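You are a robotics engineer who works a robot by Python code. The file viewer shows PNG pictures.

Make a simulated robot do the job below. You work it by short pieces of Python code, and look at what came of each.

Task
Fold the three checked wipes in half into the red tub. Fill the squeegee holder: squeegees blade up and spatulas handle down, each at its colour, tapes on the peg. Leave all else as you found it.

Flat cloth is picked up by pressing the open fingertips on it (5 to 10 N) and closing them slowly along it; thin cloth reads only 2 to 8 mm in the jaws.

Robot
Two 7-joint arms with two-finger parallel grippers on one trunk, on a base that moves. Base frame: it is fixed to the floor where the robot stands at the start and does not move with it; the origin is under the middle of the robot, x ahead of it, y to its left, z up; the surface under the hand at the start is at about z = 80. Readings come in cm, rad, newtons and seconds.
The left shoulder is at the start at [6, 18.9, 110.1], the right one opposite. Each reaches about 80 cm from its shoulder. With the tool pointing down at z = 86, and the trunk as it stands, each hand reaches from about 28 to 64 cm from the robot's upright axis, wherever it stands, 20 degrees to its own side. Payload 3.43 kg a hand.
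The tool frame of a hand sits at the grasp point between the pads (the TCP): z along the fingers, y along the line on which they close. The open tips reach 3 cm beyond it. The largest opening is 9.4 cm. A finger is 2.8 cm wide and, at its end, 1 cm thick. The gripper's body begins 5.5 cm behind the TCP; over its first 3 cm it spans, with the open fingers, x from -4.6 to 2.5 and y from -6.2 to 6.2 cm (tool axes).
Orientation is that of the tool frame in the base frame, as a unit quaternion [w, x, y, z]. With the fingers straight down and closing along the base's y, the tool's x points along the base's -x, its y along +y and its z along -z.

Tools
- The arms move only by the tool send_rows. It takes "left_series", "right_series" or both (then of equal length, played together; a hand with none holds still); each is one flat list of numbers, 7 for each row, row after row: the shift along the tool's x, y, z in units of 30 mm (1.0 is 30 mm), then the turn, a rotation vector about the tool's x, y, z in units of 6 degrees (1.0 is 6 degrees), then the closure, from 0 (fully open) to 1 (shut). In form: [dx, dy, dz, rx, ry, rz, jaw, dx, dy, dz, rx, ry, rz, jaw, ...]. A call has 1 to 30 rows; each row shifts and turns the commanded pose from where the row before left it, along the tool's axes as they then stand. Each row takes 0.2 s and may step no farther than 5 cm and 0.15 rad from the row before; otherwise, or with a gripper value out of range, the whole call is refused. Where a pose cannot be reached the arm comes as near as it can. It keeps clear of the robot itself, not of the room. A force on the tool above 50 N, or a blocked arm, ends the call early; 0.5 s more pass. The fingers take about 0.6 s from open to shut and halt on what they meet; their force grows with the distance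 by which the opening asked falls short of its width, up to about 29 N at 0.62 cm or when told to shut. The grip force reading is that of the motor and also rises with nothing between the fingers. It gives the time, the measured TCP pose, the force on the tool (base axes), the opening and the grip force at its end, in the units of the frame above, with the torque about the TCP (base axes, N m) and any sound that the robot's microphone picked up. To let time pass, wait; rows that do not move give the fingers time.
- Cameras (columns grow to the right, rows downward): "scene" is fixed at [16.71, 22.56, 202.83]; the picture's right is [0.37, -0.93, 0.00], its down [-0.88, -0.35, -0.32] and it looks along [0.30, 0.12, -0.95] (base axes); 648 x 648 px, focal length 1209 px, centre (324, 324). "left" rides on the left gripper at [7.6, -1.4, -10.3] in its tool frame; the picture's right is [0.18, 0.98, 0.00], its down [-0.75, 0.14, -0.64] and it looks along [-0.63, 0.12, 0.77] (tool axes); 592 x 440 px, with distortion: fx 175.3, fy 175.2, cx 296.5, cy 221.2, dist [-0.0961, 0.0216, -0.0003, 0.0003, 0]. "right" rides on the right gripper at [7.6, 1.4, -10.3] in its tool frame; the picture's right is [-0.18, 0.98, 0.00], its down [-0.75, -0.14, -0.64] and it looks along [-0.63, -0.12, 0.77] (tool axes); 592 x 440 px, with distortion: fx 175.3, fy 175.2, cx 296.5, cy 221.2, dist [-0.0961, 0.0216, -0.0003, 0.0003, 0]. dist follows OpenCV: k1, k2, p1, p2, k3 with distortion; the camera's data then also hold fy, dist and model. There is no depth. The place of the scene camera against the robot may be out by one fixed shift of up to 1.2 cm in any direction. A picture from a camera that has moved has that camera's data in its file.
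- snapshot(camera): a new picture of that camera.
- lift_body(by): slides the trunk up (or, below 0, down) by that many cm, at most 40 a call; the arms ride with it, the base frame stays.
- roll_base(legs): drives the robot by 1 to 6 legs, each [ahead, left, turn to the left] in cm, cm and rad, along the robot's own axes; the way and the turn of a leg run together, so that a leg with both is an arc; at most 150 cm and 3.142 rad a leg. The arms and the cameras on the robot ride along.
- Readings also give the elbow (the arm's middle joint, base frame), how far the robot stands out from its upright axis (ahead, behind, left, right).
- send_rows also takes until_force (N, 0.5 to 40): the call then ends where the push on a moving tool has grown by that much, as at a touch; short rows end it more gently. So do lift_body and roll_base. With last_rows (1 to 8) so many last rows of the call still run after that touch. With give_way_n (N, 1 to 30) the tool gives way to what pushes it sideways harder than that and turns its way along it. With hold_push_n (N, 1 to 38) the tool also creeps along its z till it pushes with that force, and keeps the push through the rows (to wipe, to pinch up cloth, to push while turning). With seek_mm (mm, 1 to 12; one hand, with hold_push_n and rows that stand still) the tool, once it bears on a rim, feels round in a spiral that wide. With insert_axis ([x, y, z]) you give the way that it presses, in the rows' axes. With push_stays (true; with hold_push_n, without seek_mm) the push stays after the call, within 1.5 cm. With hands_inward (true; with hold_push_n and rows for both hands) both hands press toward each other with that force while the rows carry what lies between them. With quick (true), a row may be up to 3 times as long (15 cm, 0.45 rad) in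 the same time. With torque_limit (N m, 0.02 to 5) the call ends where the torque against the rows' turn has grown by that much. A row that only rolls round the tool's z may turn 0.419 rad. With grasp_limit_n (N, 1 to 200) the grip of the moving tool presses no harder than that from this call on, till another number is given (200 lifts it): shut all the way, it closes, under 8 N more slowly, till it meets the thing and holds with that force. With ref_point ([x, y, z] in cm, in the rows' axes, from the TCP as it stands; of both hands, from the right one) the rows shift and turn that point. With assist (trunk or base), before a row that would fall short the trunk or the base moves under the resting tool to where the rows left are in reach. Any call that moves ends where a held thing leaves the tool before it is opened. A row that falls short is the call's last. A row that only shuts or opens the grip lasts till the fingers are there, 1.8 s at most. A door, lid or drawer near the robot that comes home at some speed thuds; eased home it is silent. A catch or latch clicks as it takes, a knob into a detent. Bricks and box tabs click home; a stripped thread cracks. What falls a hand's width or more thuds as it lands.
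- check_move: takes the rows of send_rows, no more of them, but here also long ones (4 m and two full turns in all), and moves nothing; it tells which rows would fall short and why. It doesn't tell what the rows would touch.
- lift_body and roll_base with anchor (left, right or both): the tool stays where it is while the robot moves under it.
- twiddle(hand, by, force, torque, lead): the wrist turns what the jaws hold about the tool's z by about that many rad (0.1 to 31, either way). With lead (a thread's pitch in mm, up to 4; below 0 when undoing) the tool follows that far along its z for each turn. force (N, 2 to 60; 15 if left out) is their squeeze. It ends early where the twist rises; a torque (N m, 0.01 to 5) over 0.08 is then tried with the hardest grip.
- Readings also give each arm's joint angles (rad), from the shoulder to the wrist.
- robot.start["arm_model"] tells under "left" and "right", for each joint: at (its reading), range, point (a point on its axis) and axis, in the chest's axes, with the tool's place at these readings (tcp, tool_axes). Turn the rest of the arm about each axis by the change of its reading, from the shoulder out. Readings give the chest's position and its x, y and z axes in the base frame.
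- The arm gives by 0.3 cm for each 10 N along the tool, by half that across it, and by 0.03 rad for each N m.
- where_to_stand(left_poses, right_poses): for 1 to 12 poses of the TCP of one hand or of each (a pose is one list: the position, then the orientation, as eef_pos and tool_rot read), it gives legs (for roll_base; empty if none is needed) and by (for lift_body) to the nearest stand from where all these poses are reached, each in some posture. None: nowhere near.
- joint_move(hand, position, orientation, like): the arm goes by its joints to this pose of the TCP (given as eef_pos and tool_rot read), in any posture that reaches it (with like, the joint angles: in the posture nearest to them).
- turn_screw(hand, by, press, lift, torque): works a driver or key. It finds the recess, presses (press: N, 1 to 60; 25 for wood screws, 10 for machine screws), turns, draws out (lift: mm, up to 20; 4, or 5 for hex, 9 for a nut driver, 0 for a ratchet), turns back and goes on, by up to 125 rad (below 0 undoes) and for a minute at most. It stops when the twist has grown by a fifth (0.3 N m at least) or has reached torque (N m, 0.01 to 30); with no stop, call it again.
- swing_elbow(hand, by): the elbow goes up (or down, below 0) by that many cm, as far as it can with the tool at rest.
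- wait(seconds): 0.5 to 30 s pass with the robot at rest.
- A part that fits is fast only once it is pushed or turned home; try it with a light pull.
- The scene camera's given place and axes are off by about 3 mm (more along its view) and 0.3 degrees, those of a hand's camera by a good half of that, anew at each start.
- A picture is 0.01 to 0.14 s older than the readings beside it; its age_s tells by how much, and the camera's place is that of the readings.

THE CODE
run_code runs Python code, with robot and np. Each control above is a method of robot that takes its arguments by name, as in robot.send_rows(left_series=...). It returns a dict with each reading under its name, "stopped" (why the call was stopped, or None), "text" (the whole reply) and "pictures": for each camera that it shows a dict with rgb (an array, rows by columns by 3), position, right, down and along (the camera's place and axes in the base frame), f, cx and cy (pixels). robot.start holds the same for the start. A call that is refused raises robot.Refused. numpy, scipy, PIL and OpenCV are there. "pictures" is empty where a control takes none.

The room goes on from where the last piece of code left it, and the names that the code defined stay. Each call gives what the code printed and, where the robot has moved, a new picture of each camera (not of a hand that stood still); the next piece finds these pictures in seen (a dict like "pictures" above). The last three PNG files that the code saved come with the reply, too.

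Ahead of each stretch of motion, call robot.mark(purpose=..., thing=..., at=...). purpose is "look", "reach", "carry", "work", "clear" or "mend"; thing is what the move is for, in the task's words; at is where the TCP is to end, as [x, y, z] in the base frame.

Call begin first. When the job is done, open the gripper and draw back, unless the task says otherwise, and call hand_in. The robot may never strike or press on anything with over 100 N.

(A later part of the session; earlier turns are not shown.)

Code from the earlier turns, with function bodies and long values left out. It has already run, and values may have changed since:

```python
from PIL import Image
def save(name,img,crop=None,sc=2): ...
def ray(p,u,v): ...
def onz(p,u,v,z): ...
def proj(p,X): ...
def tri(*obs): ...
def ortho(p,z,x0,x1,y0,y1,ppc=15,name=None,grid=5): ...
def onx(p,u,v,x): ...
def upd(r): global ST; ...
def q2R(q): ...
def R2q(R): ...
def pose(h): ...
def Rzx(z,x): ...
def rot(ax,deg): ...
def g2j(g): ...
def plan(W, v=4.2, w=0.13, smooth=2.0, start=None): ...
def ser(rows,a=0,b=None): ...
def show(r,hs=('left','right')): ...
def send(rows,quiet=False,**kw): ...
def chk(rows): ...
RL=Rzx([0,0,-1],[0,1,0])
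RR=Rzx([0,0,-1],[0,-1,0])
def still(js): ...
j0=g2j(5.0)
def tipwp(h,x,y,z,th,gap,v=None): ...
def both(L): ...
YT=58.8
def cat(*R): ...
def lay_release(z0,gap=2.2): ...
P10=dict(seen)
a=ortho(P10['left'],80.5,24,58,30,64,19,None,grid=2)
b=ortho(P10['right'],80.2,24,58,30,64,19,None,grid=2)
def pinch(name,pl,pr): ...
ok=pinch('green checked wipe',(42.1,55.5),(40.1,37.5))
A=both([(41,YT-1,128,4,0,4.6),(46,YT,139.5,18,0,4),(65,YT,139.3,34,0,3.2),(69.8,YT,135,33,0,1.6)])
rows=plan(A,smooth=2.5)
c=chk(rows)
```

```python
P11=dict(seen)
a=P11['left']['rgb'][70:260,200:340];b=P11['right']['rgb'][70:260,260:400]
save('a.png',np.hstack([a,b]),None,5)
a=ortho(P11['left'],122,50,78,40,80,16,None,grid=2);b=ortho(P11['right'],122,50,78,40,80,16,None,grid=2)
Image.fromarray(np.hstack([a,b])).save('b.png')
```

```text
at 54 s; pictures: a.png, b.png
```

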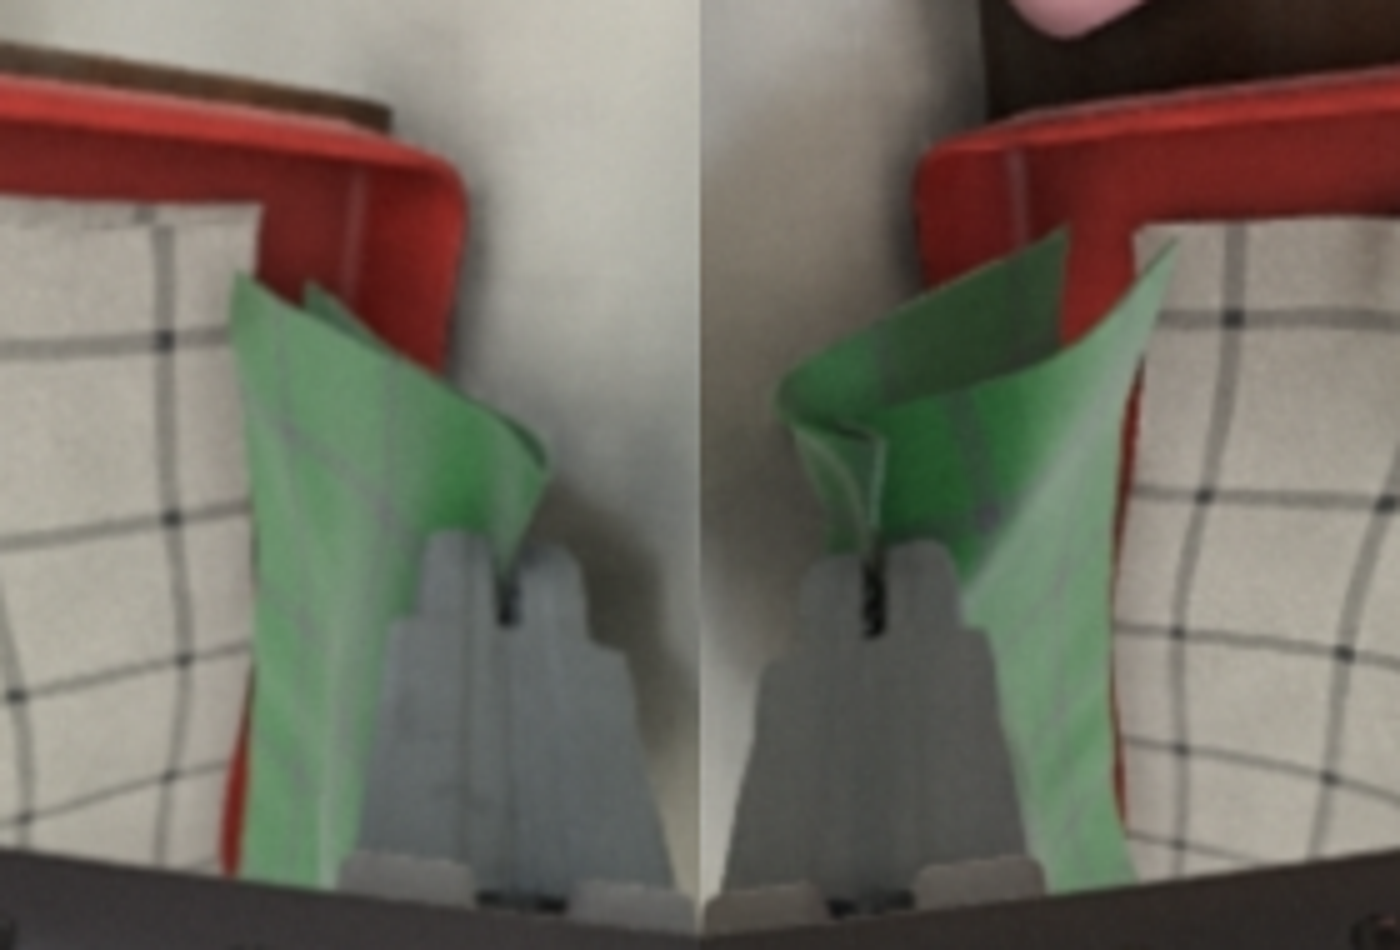

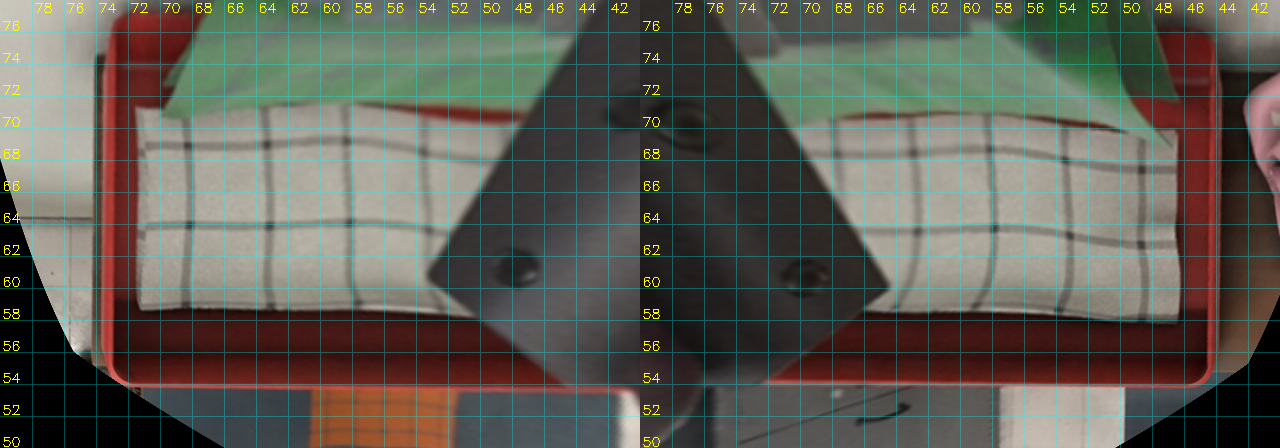

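```python
HS=8.75
def tipwp(h,x,y,z,th,gap,v=None):
    R=rot('y',-th)*(RL if h=='left' else RR)
    T=np.array([x+(0.6 if h=='left' else 0),y+(HS if h=='left' else -HS),z+(0.3 if h=='left' else 0)])
    w=(T-3*R.apply([0,0,1]),R,gap)
    return w+((v,) if v else ())
A=both([(70.5,YT+.2,133.0,32,0,1.2),(66.0,YT+.2,130.6,24,0,1.3),(62.8,YT+.2,127,16,0,1.5),(59.8,YT+.2,123.5,10,0,1.3)])
r=send(plan(A,smooth=1.5))
```

```text
t 57.9 stopped: None | base [0.28, 55.33, -0.013] chest z 141.08
  left [59.77, 67.7, 126.74] z [ 0.18  0.   -0.98] y [0.98 0.   0.18] F [0.3, -0.3, -0.3] gap 0.22 gf 29.6 elbow [31.91, 70.69, 159.92] q [-0.12, 0.784, 0.093, 1.309, -0.04, 0.778, -1.414]
  right [59.25, 50.12, 126.43] z [ 0.17  0.   -0.98] y [-0.98 -0.   -0.17] F [-0.1, 0.2, 0.0] gap 0.22 gf 29.1 elbow [31.49, 43.4, 158.29] q [-0.283, 0.785, 0.199, 1.148, -0.063, 0.838, -1.262]
  > left joints allow a turn about the tool's z of: [1.571, -4.363]
  > right joints allow a turn about the tool's z of: [4.189, -1.745]
at 58 s; pictures: scene, right, left
```

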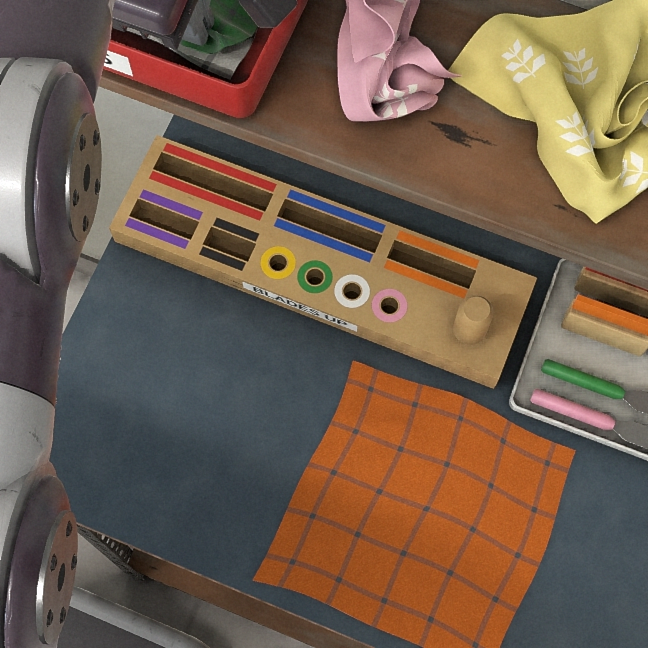

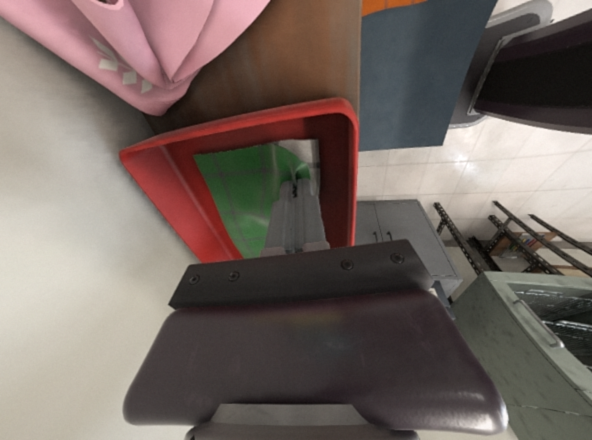

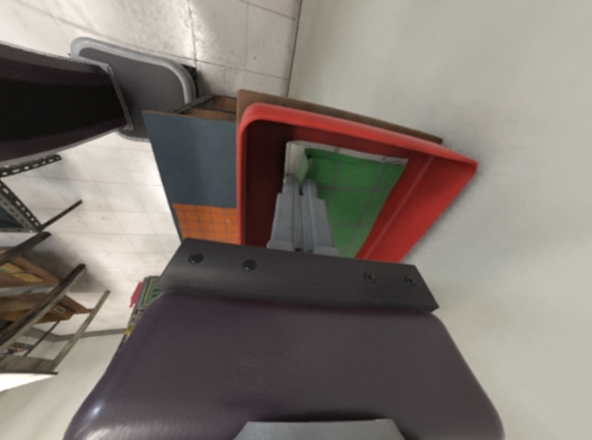

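```python
P12=dict(seen)
a=P12['left']['rgb'][120:260,270:420];b=P12['right']['rgb'][120:260,180:330]
save('a.png',np.hstack([a,b]),None,5)
save('b.png',P12['scene']['rgb'],(130,0,310,120),6)
```

```text
at 58 s; pictures: a.png, b.png
```

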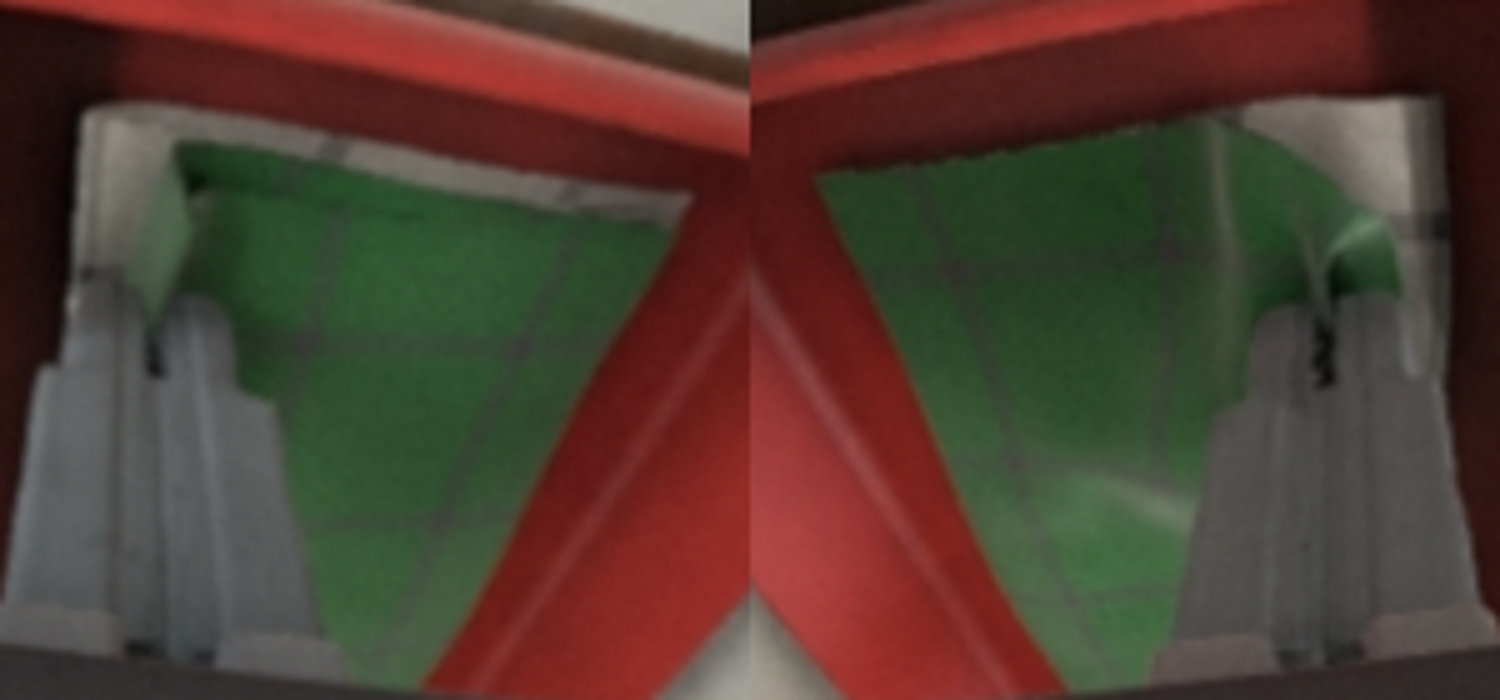

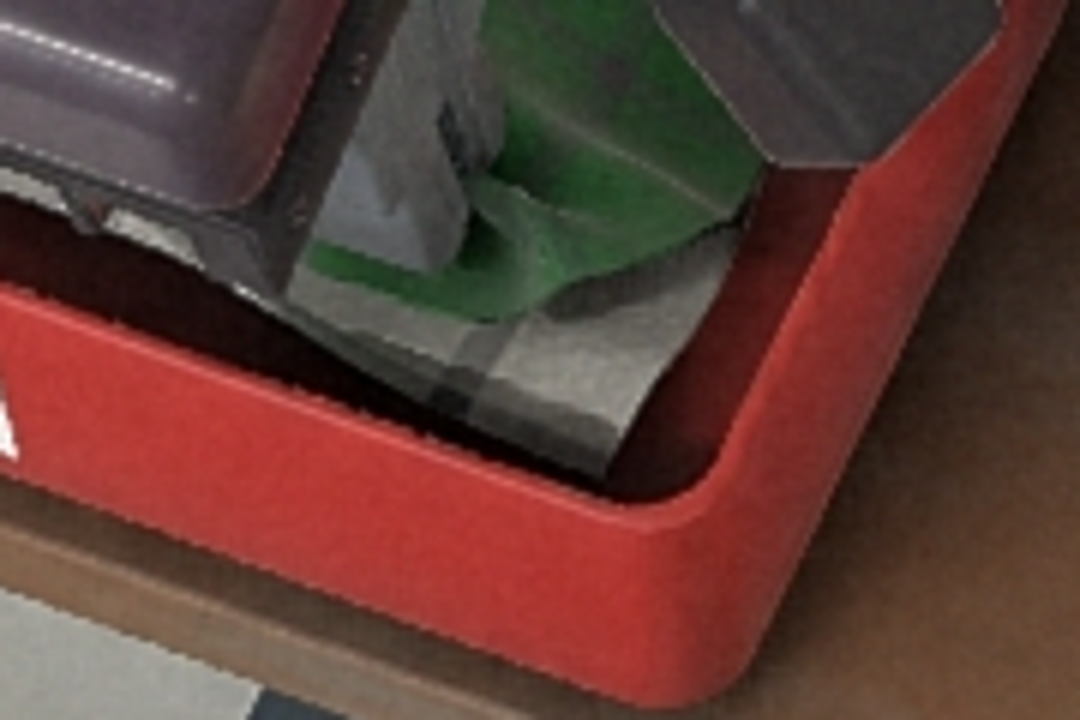

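```python
robot.mark(purpose='clear',thing='green checked wipe',at=[57,67.8,135])
r=send(lay_release(123.5))
P13=dict(robot.snapshot(camera='left')['pictures']); P13.update(robot.snapshot(camera='right')['pictures'])
a=ortho(P13['left'],122.5,50,78,40,80,16,None,grid=2);b=ortho(P13['right'],122.5,50,78,40,80,16,None,grid=2)
Image.fromarray(np.hstack([a,b])).save('a.png')
```

```text
t 65.6 stopped: None | base [0.27, 55.33, -0.013] chest z 141.52
  left [57.12, 67.6, 135.27] z [ 0.17  0.   -0.98] y [ 0.98 -0.    0.17] F [0.2, -0.6, -0.5] gap 3.55 gf 0.0 elbow [27.8, 71.1, 164.8] q [-0.127, 0.583, 0.11, 1.347, -0.031, 0.929, -1.414]
  right [56.42, 50.11, 134.93] z [ 0.17 -0.   -0.99] y [-0.99 -0.   -0.17] F [0.0, 0.0, 0.7] gap 3.5 gf 0.1 elbow [27.8, 42.79, 164.0] q [-0.298, 0.67, 0.026, 1.326, -0.061, 0.956, -1.255]
  > left joints allow a turn about the tool's z of: [1.571, -4.363]
  > right joints allow a turn about the tool's z of: [4.189, -1.745]
at 66 s; pictures: scene, right, left, a.png
```

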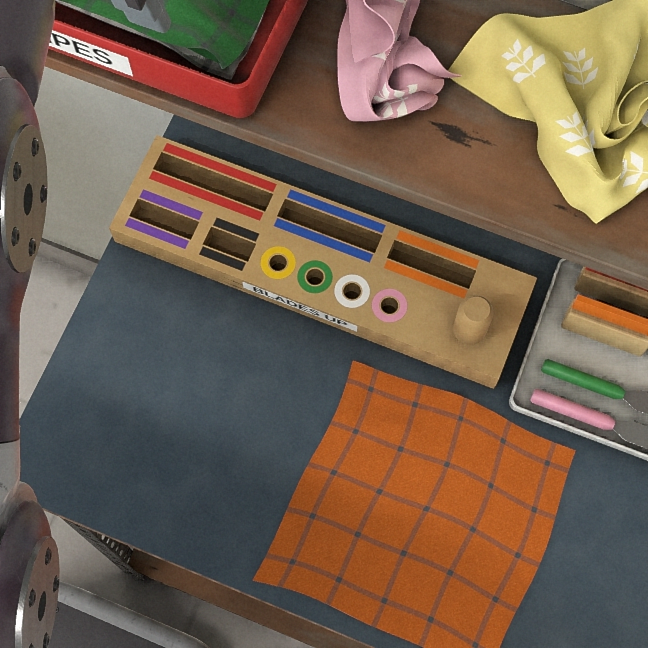

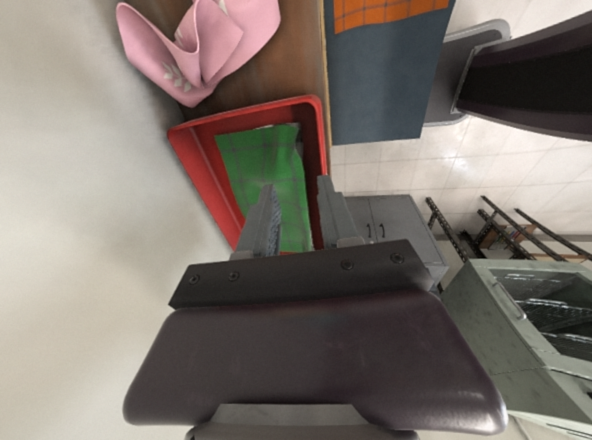

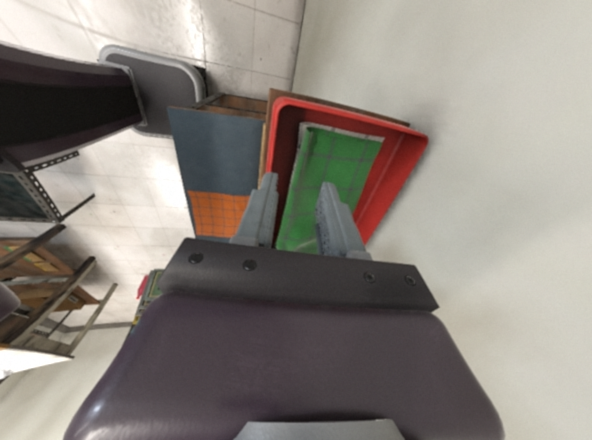

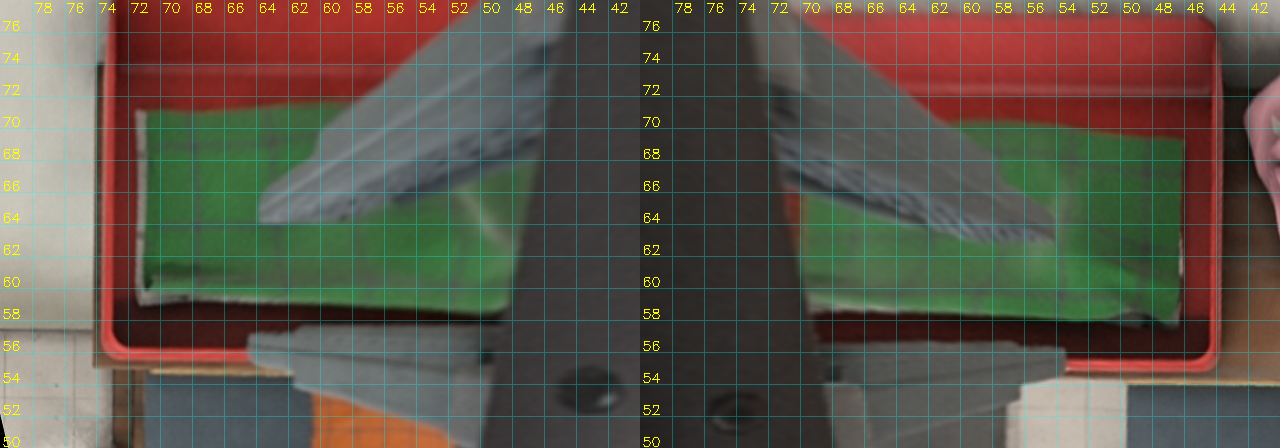

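```python
robot.mark(purpose='reach',thing='orange checked wipe',at=[41.05,30,83.3])
W={'left':[([43.5,64,132],RL,5.0),([41.2,55.3,91],RL,5.0,4.6)],
   'right':[([42.5,46,131.7],RR,5.0),([39.8,37.3,90.7],RR,5.0,4.6)]}
r=send(plan(W,smooth=2.5),quiet=True)
r=upd(robot.roll_base(legs=[[0,-25.2,0]])); show(r)
r=send(plan({'left':[([41.05,30,84.4],RL,5.0)],'right':[([39.65,12.1,84.1],RR,5.0)]},v=3))
P14=dict(r['pictures']); print(P14.keys())
```

```text
t 71.9 stopped: None | base [-0.11, 29.98, -0.012] chest z 141.5
  left [40.97, 30.1, 91.07] z [-0.   -0.01 -1.  ] y [ 1.  0. -0.] F [0.1, -0.3, -0.7] gap 4.88 gf 0.0 elbow [32.59, 34.5, 137.3] q [-0.487, 1.374, 0.45, 1.1, 0.023, 0.218, -1.091]
  right [39.77, 12.46, 90.72] z [ 0.01 -0.   -1.  ] y [-1.   -0.   -0.01] F [0.3, 0.0, 0.5] gap 4.99 gf 0.1 elbow [35.69, 12.22, 138.3] q [-0.047, 1.314, 0.504, 1.316, -0.028, -0.002, -1.508]
t 73.4 stopped: None | base [-0.11, 29.96, -0.012] chest z 141.43
  left [41.1, 29.83, 84.43] z [ 0.  0. -1.] y [1. 0. 0.] F [0.3, -0.2, -0.4] gap 4.88 gf 0.0 elbow [31.41, 35.1, 130.1] q [-0.49, 1.663, 0.349, 0.852, -0.005, 0.276, -1.061]
  right [39.66, 11.89, 84.0] z [-0.  0. -1.] y [-1. -0.  0.] F [-0.1, 0.0, 0.1] gap 4.99 gf 0.0 elbow [34.11, 11.8, 131.39] q [-0.037, 1.548, 0.504, 1.019, 0.003, 0.07, -1.55]
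  > left joints allow a turn about the tool's z of: [1.92, -4.014]
  > right joints allow a turn about the tool's z of: [6.283, -1.396]
dict_keys([])
at 73 s; pictures: scene, right, left
```

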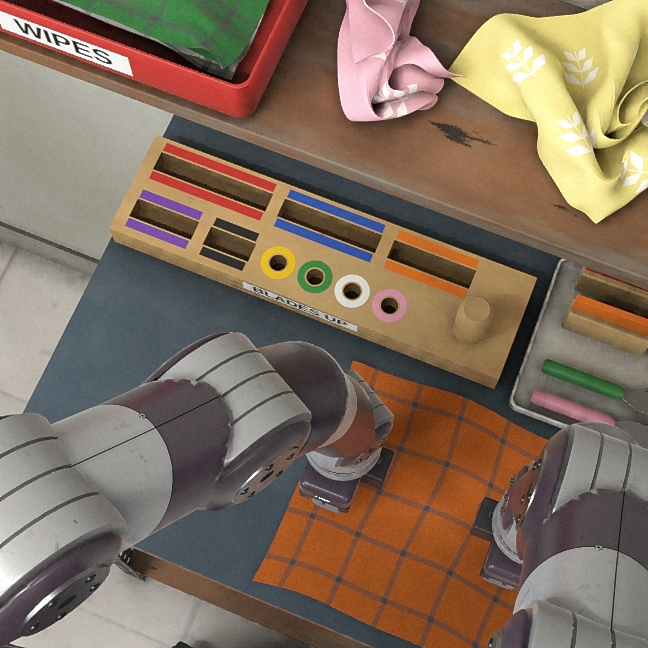

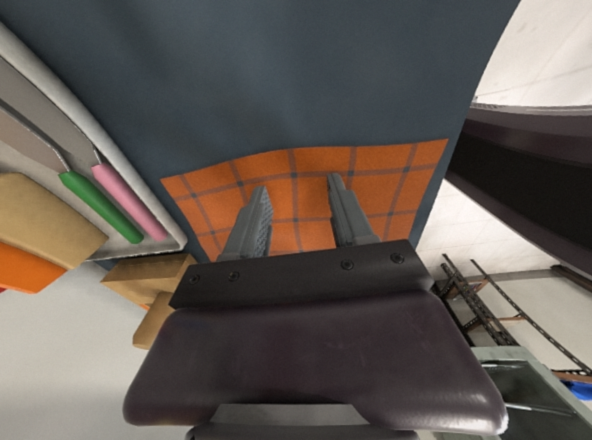

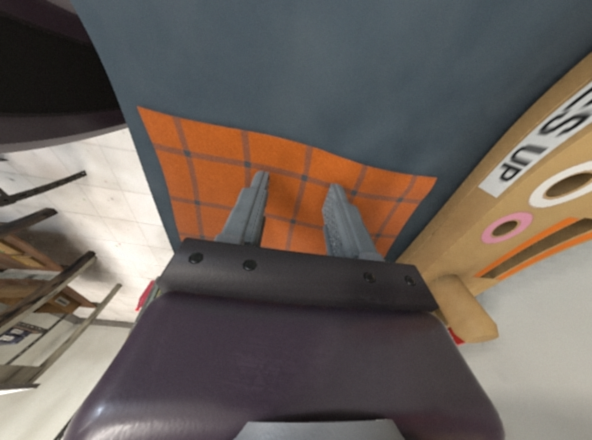

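```python
P14=dict(seen)
a=ortho(P14['left'],80.5,24,58,4,38,19,None,grid=2); b=ortho(P14['right'],80.2,24,58,4,38,19,None,grid=2)
Image.fromarray(np.hstack([a,b])).save('a.png')
```

```text
at 73 s; pictures: a.png
```

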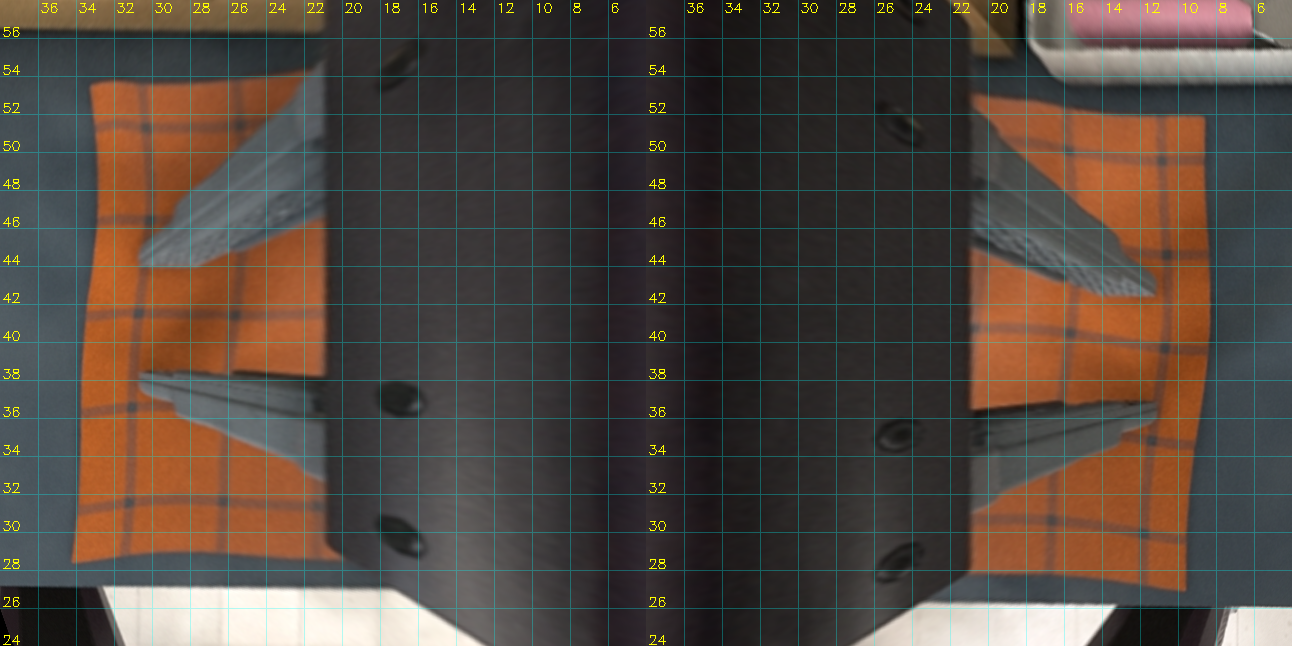

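```python
ok=pinch('orange checked wipe',(41.2,29.8),(39.6,11.9)); print(ok)
if ok:
    robot.mark(purpose='carry',thing='orange checked wipe',at=[59.8,67.8,127.2])
    W={'left':[([41.1,29.75,94],RL,0,2.5),([40.7,38,128],RL,0,4.6)],'right':[([39.8,12.0,93.7],RR,0,2.5),([40.0,20.4,127.7],RR,0,4.6)]}
    r=send(plan(W,smooth=2.5))
```

```text
t 75.1 stopped: None | base [-0.12, 29.96, -0.012] chest z 141.42
  left [41.19, 29.74, 83.29] z [ 0.  0. -1.] y [1. 0. 0.] F [0.3, -0.4, 5.5] gap 4.86 gf 0.0 elbow [31.0, 35.29, 128.58] q [-0.49, 1.73, 0.316, 0.791, -0.007, 0.302, -1.061]
  right [39.63, 11.88, 83.01] z [-0.  0. -1.] y [-1.  0.  0.] F [-0.3, 2.0, 7.3] gap 4.99 gf 0.0 elbow [33.8, 11.8, 130.19] q [-0.035, 1.599, 0.482, 0.976, 0.003, 0.089, -1.55]
  > left joints allow a turn about the tool's z of: [1.92, -4.014]
  > right joints allow a turn about the tool's z of: [6.283, -1.396]
t 79.6 stopped: None | base [-0.11, 29.96, -0.012] chest z 141.46
  left [41.09, 29.71, 83.27] z [ 0.  0. -1.] y [1. 0. 0.] F [-2.3, -0.1, 9.8] gap 0.22 gf 29.3 elbow [30.9, 35.3, 128.62] q [-0.49, 1.733, 0.312, 0.787, -0.003, 0.309, -1.065]
  right [39.6, 11.9, 83.01] z [-0. -0. -1.] y [-1. -0.  0.] F [-0.3, 0.7, 4.1] gap 0.22 gf 28.8 elbow [33.89, 11.81, 130.29] q [-0.038, 1.606, 0.468, 0.986, -0.024, 0.082, -1.522]
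  > left joints allow a turn about the tool's z of: [1.92, -4.014]
  > right joints allow a turn about the tool's z of: [6.283, -1.396]
True
t 83.6 stopped: None | base [-0.11, 29.96, -0.012] chest z 141.45
  left [40.77, 38.13, 127.76] z [ 0.  0. -1.] y [1. 0. 0.] F [0.2, -0.5, -0.6] gap 0.22 gf 28.9 elbow [21.89, 43.89, 167.39] q [-0.291, 0.264, 0.382, 1.826, -0.003, 0.668, -1.265]
  right [39.87, 20.32, 127.46] z [ 0. -0. -1.] y [-1.    0.01 -0.  ] F [0.0, 0.3, 0.0] gap 0.22 gf 29.1 elbow [21.28, 15.29, 167.6] q [-0.278, 0.253, 0.375, 1.871, -0.003, 0.639, -1.295]
  > left joints allow a turn about the tool's z of: [1.745, -4.189]
  > right joints allow a turn about the tool's z of: [4.189, -1.571]
at 84 s; pictures: scene, right, left
```

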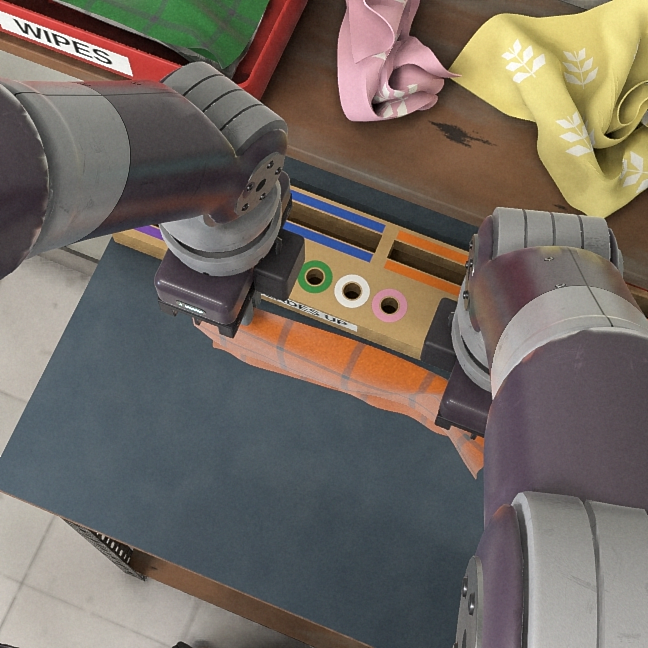

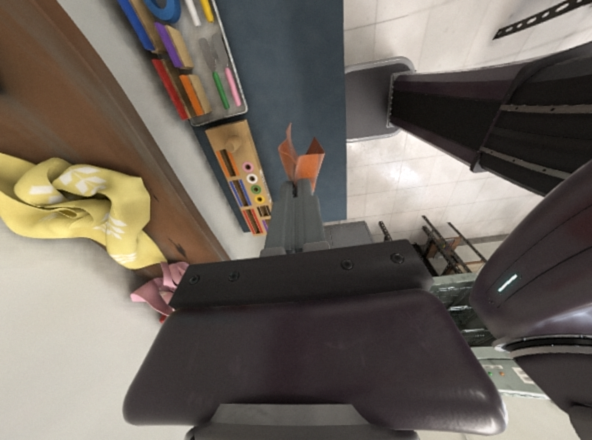

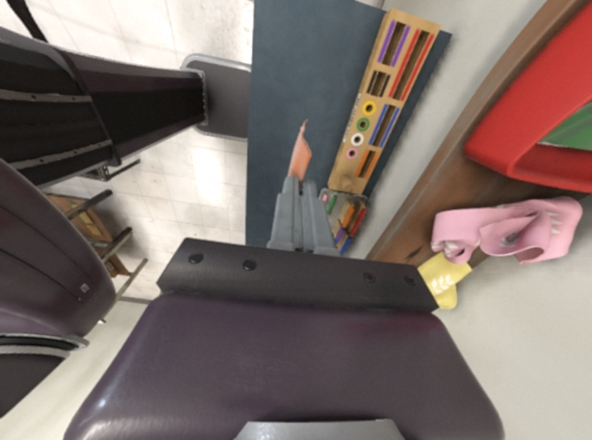

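```python
P15=dict(seen)
save('b.png',P15['right']['rgb'],(250,105,350,215),7)
r=upd(robot.roll_base(legs=[[0,25.3,0]])); show(r)
HS=8.8
A=both([(46,YT+.2,139.8,18,0,4),(65,YT+.2,139.6,34,0,3.2),(69.8,YT+.2,135.3,33,0,1.6)])
rows=plan(A,smooth=2.5); c=chk(rows)
if 'every row is in reach' in c['text']: r=send(rows)
```

```text
t 86.9 stopped: None | base [0.11, 55.45, -0.014] chest z 141.43
  left [41.07, 63.61, 127.74] z [ 0.  0. -1.] y [1. 0. 0.] F [0.6, 0.1, -0.6] gap 0.22 gf 28.7 elbow [22.22, 69.21, 167.4] q [-0.293, 0.264, 0.382, 1.824, -0.003, 0.67, -1.264]
  right [40.13, 45.86, 127.46] z [ 0. -0. -1.] y [-1.    0.01 -0.  ] F [0.1, 0.2, 0.0] gap 0.22 gf 29.1 elbow [21.59, 40.7, 167.71] q [-0.279, 0.251, 0.377, 1.873, -0.003, 0.639, -1.293]
rows 17 every row is in reach
t 91.4 stopped: None | base [0.12, 55.44, -0.014] chest z 141.43
  left [68.79, 67.59, 138.17] z [ 0.55  0.   -0.84] y [ 0.84 -0.    0.55] F [0.1, -0.6, -0.9] gap 0.22 gf 29.4 elbow [30.79, 71.0, 161.51] q [-0.119, 0.712, 0.127, 1.082, -0.117, 0.649, -1.37]
  right [68.2, 49.98, 137.88] z [ 0.55  0.   -0.84] y [-0.84  0.   -0.55] F [0.2, 0.0, 1.2] gap 0.22 gf 28.8 elbow [30.7, 42.99, 160.39] q [-0.274, 0.78, 0.086, 1.023, -0.22, 0.7, -1.178]
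  > left joints allow a turn about the tool's z of: [1.571, -4.363]
  > right joints allow a turn about the tool's z of: [4.189, -1.745]
at 92 s; pictures: scene, right, left, b.png
```

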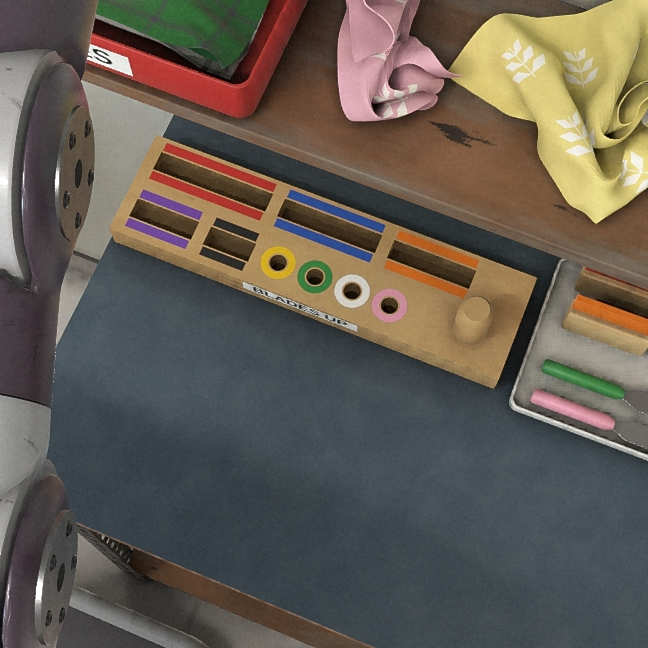

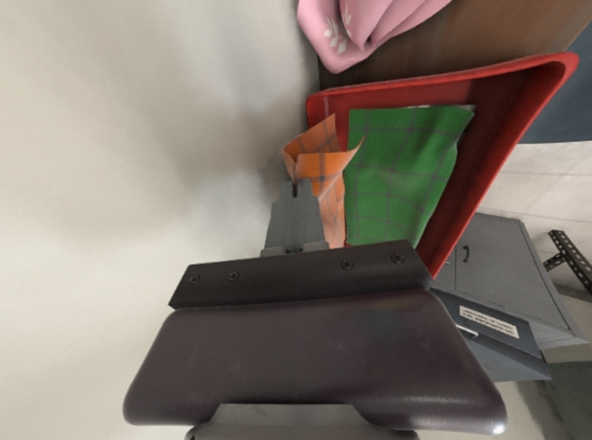

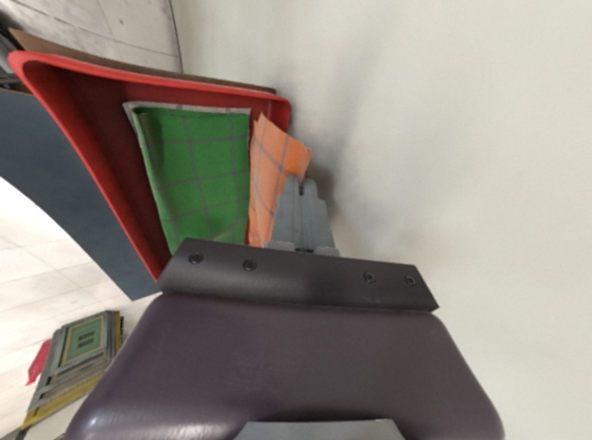

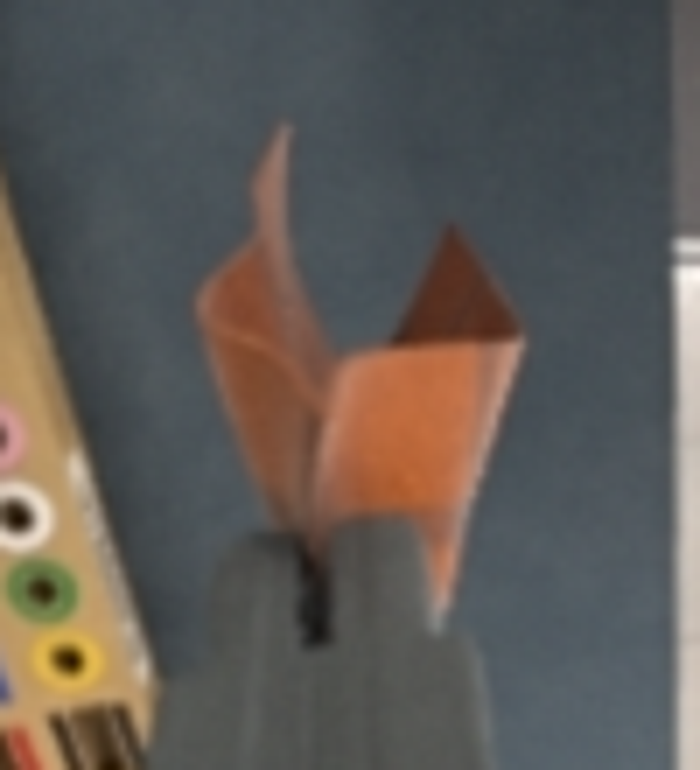

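```python
P16=dict(seen)
a=P16['left']['rgb'][70:260,200:340];b=P16['right']['rgb'][70:260,260:400]
save('a.png',np.hstack([a,b]),None,5)
a=ortho(P16['left'],125,50,78,40,80,16,None,grid=2);b=ortho(P16['right'],125,50,78,40,80,16,None,grid=2)
Image.fromarray(np.hstack([a,b])).save('b.png')
```

```text
at 92 s; pictures: a.png, b.png
```

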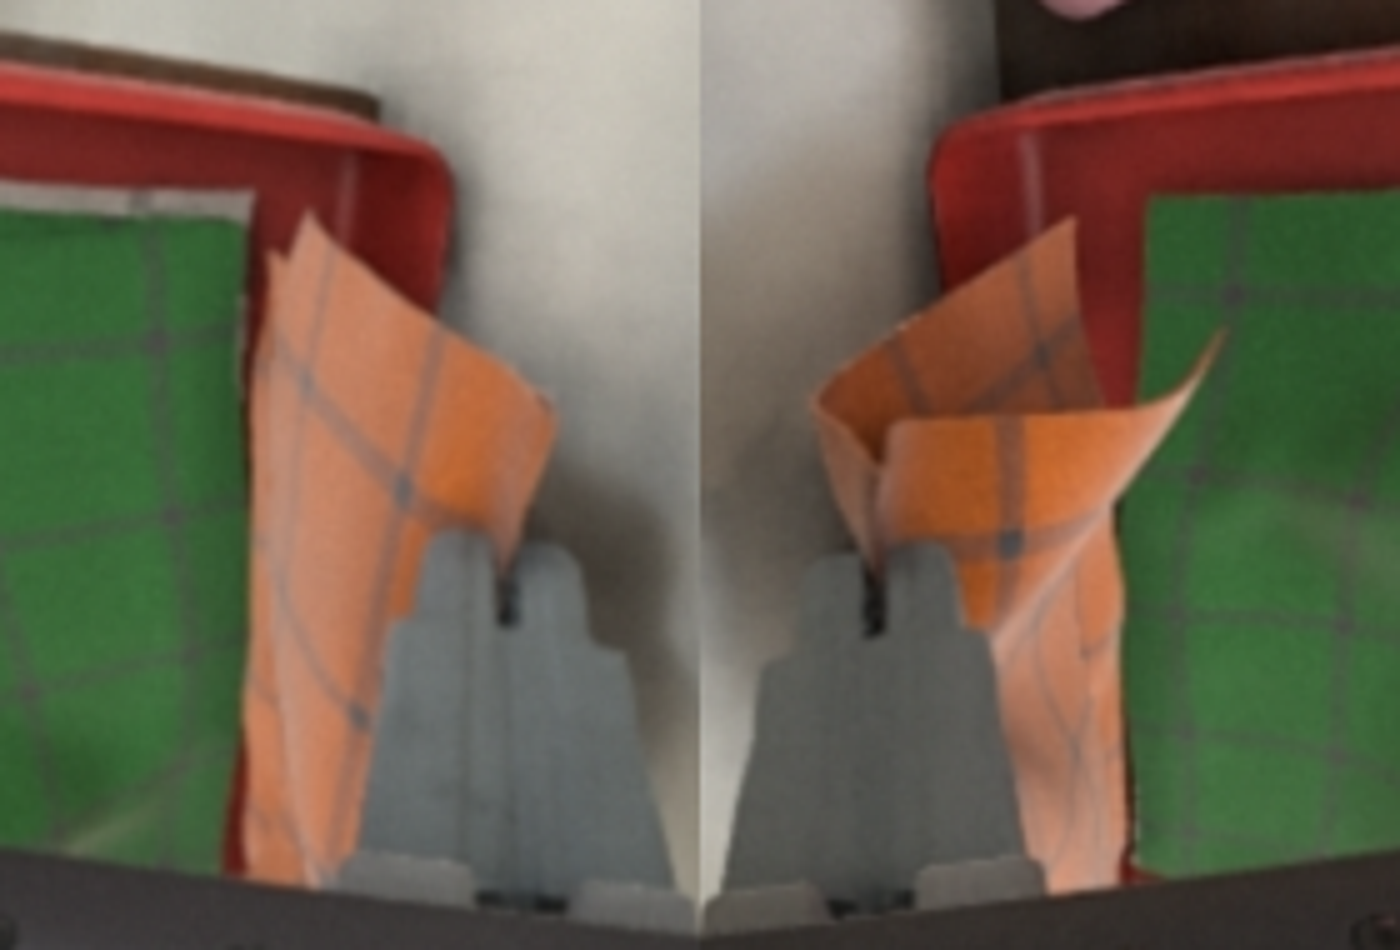

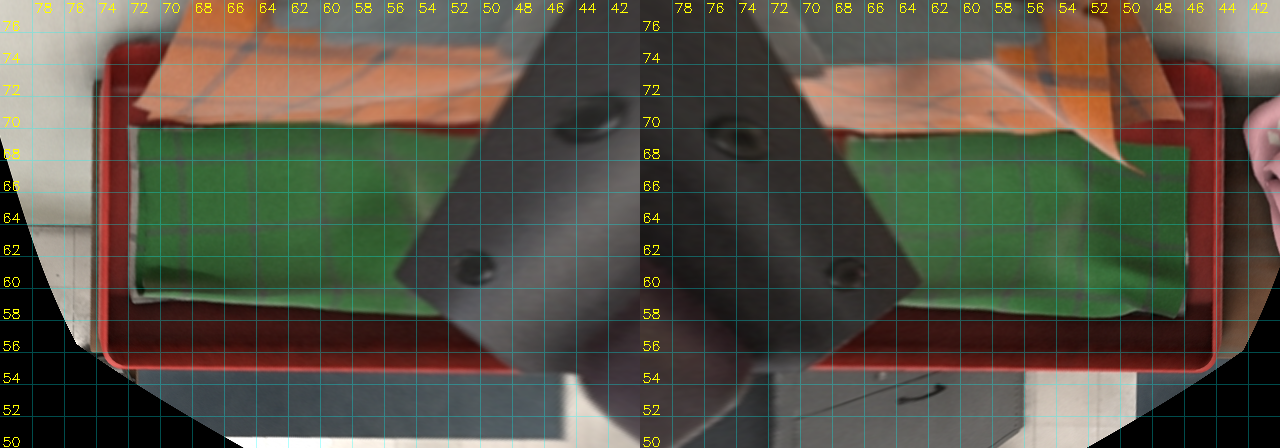

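```python
HS=9.0
A=both([(71.2,YT+.2,133.0,33,0,1.2),(65.3,YT+.2,130.6,23,0,1.3),(62.3,YT+.2,127.4,15,0,1.4),(59.7,YT+.2,124.2,10,0,1.3)])
r=send(plan(A,smooth=1.5))
P17=dict(robot.snapshot(camera='left')['pictures']); P17.update(robot.snapshot(camera='right')['pictures'])
a=P17['left']['rgb'][120:260,270:420];b=P17['right']['rgb'][120:260,180:330]
save('a.png',np.hstack([a,b]),None,5)
```

```text
t 95.4 stopped: None | base [0.11, 55.44, -0.014] chest z 141.43
  left [59.74, 67.91, 127.47] z [ 0.17  0.   -0.99] y [0.99 0.   0.17] F [0.5, -0.8, -0.4] gap 0.22 gf 29.3 elbow [31.71, 71.0, 160.01] q [-0.115, 0.724, 0.215, 1.22, -0.031, 0.813, -1.421]
  right [59.15, 50.01, 127.19] z [ 0.18  0.   -0.98] y [-0.98  0.   -0.18] F [0.2, 0.2, 0.9] gap 0.22 gf 28.9 elbow [31.29, 43.4, 159.01] q [-0.281, 0.782, 0.178, 1.173, -0.063, 0.836, -1.262]
  > left joints allow a turn about the tool's z of: [1.571, -4.363]
  > right joints allow a turn about the tool's z of: [4.189, -1.745]
at 95 s; pictures: scene, right, left, a.png
```

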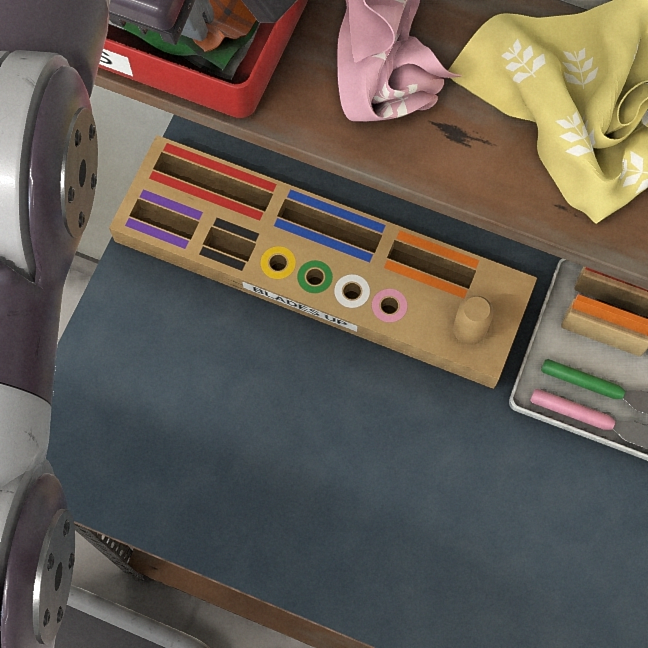

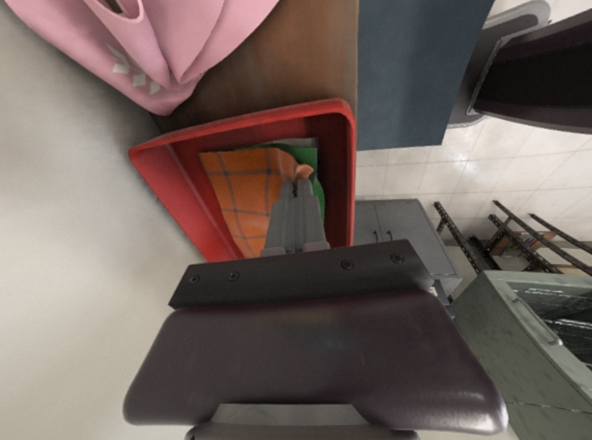

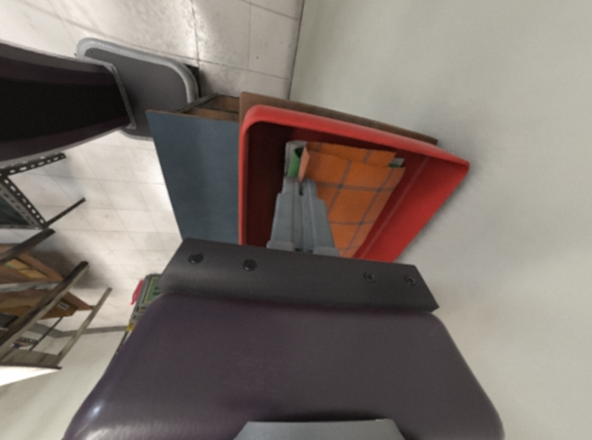

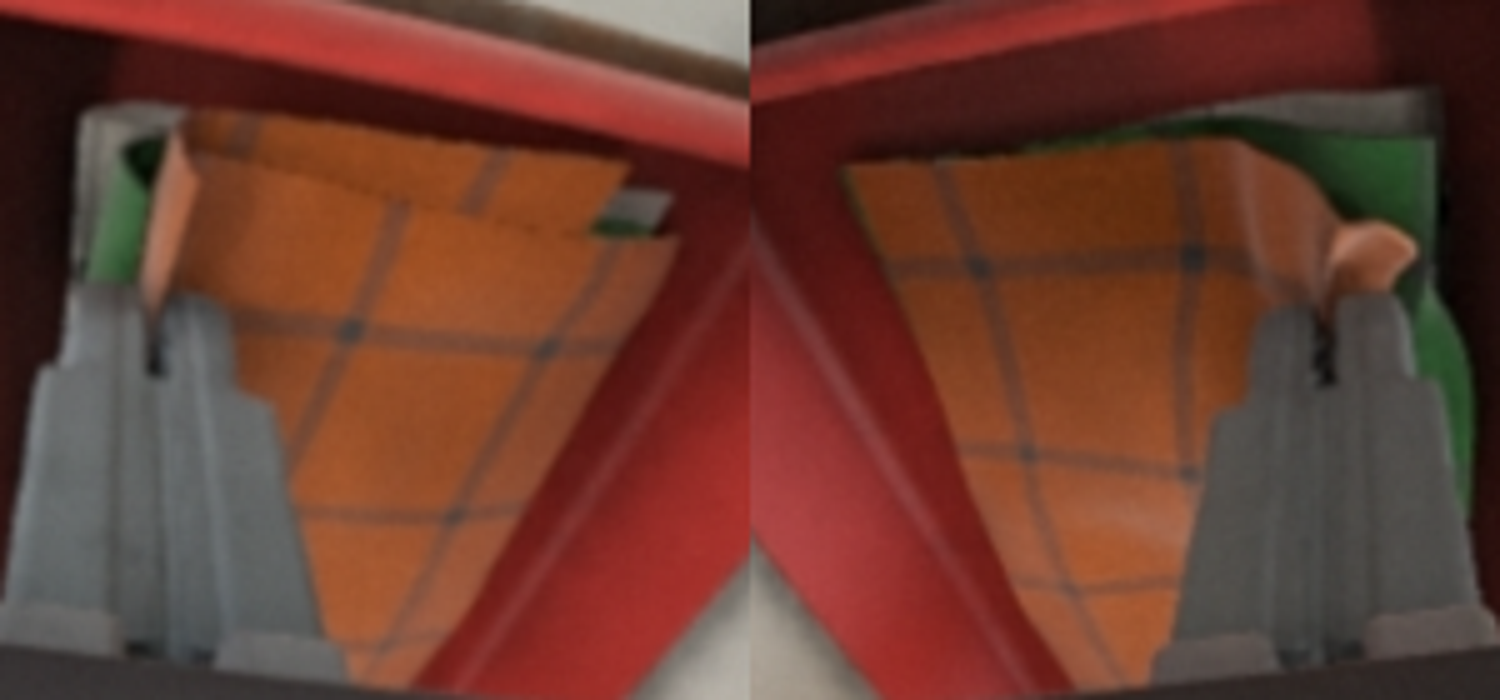

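```python
P17=dict(seen)
def avg(cam,n=6):
    ps=[robot.snapshot(camera=cam)['pictures'][cam] for i in range(n)]
    p=dict(ps[-1]); p['rgb']=np.clip(np.mean([q['rgb'].astype(float) for q in ps],0),0,255).astype('u1'); return p
l=avg('left');rr=avg('right')
a=ortho(l,122.8,56,76,56,76,32,None,grid=2);b=ortho(rr,122.6,56,76,43,63,32,None,grid=2)
im=np.clip(np.hstack([a,b]).astype(float)*1.7,0,255).astype('u1')
Image.fromarray(im).save('a.png')
im=np.clip(rr['rgb'][130:260,185:335].astype(float)*1.9,0,255).astype('u1'); save('b.png',im,None,8)
```

```text
at 95 s; pictures: a.png, b.png
```

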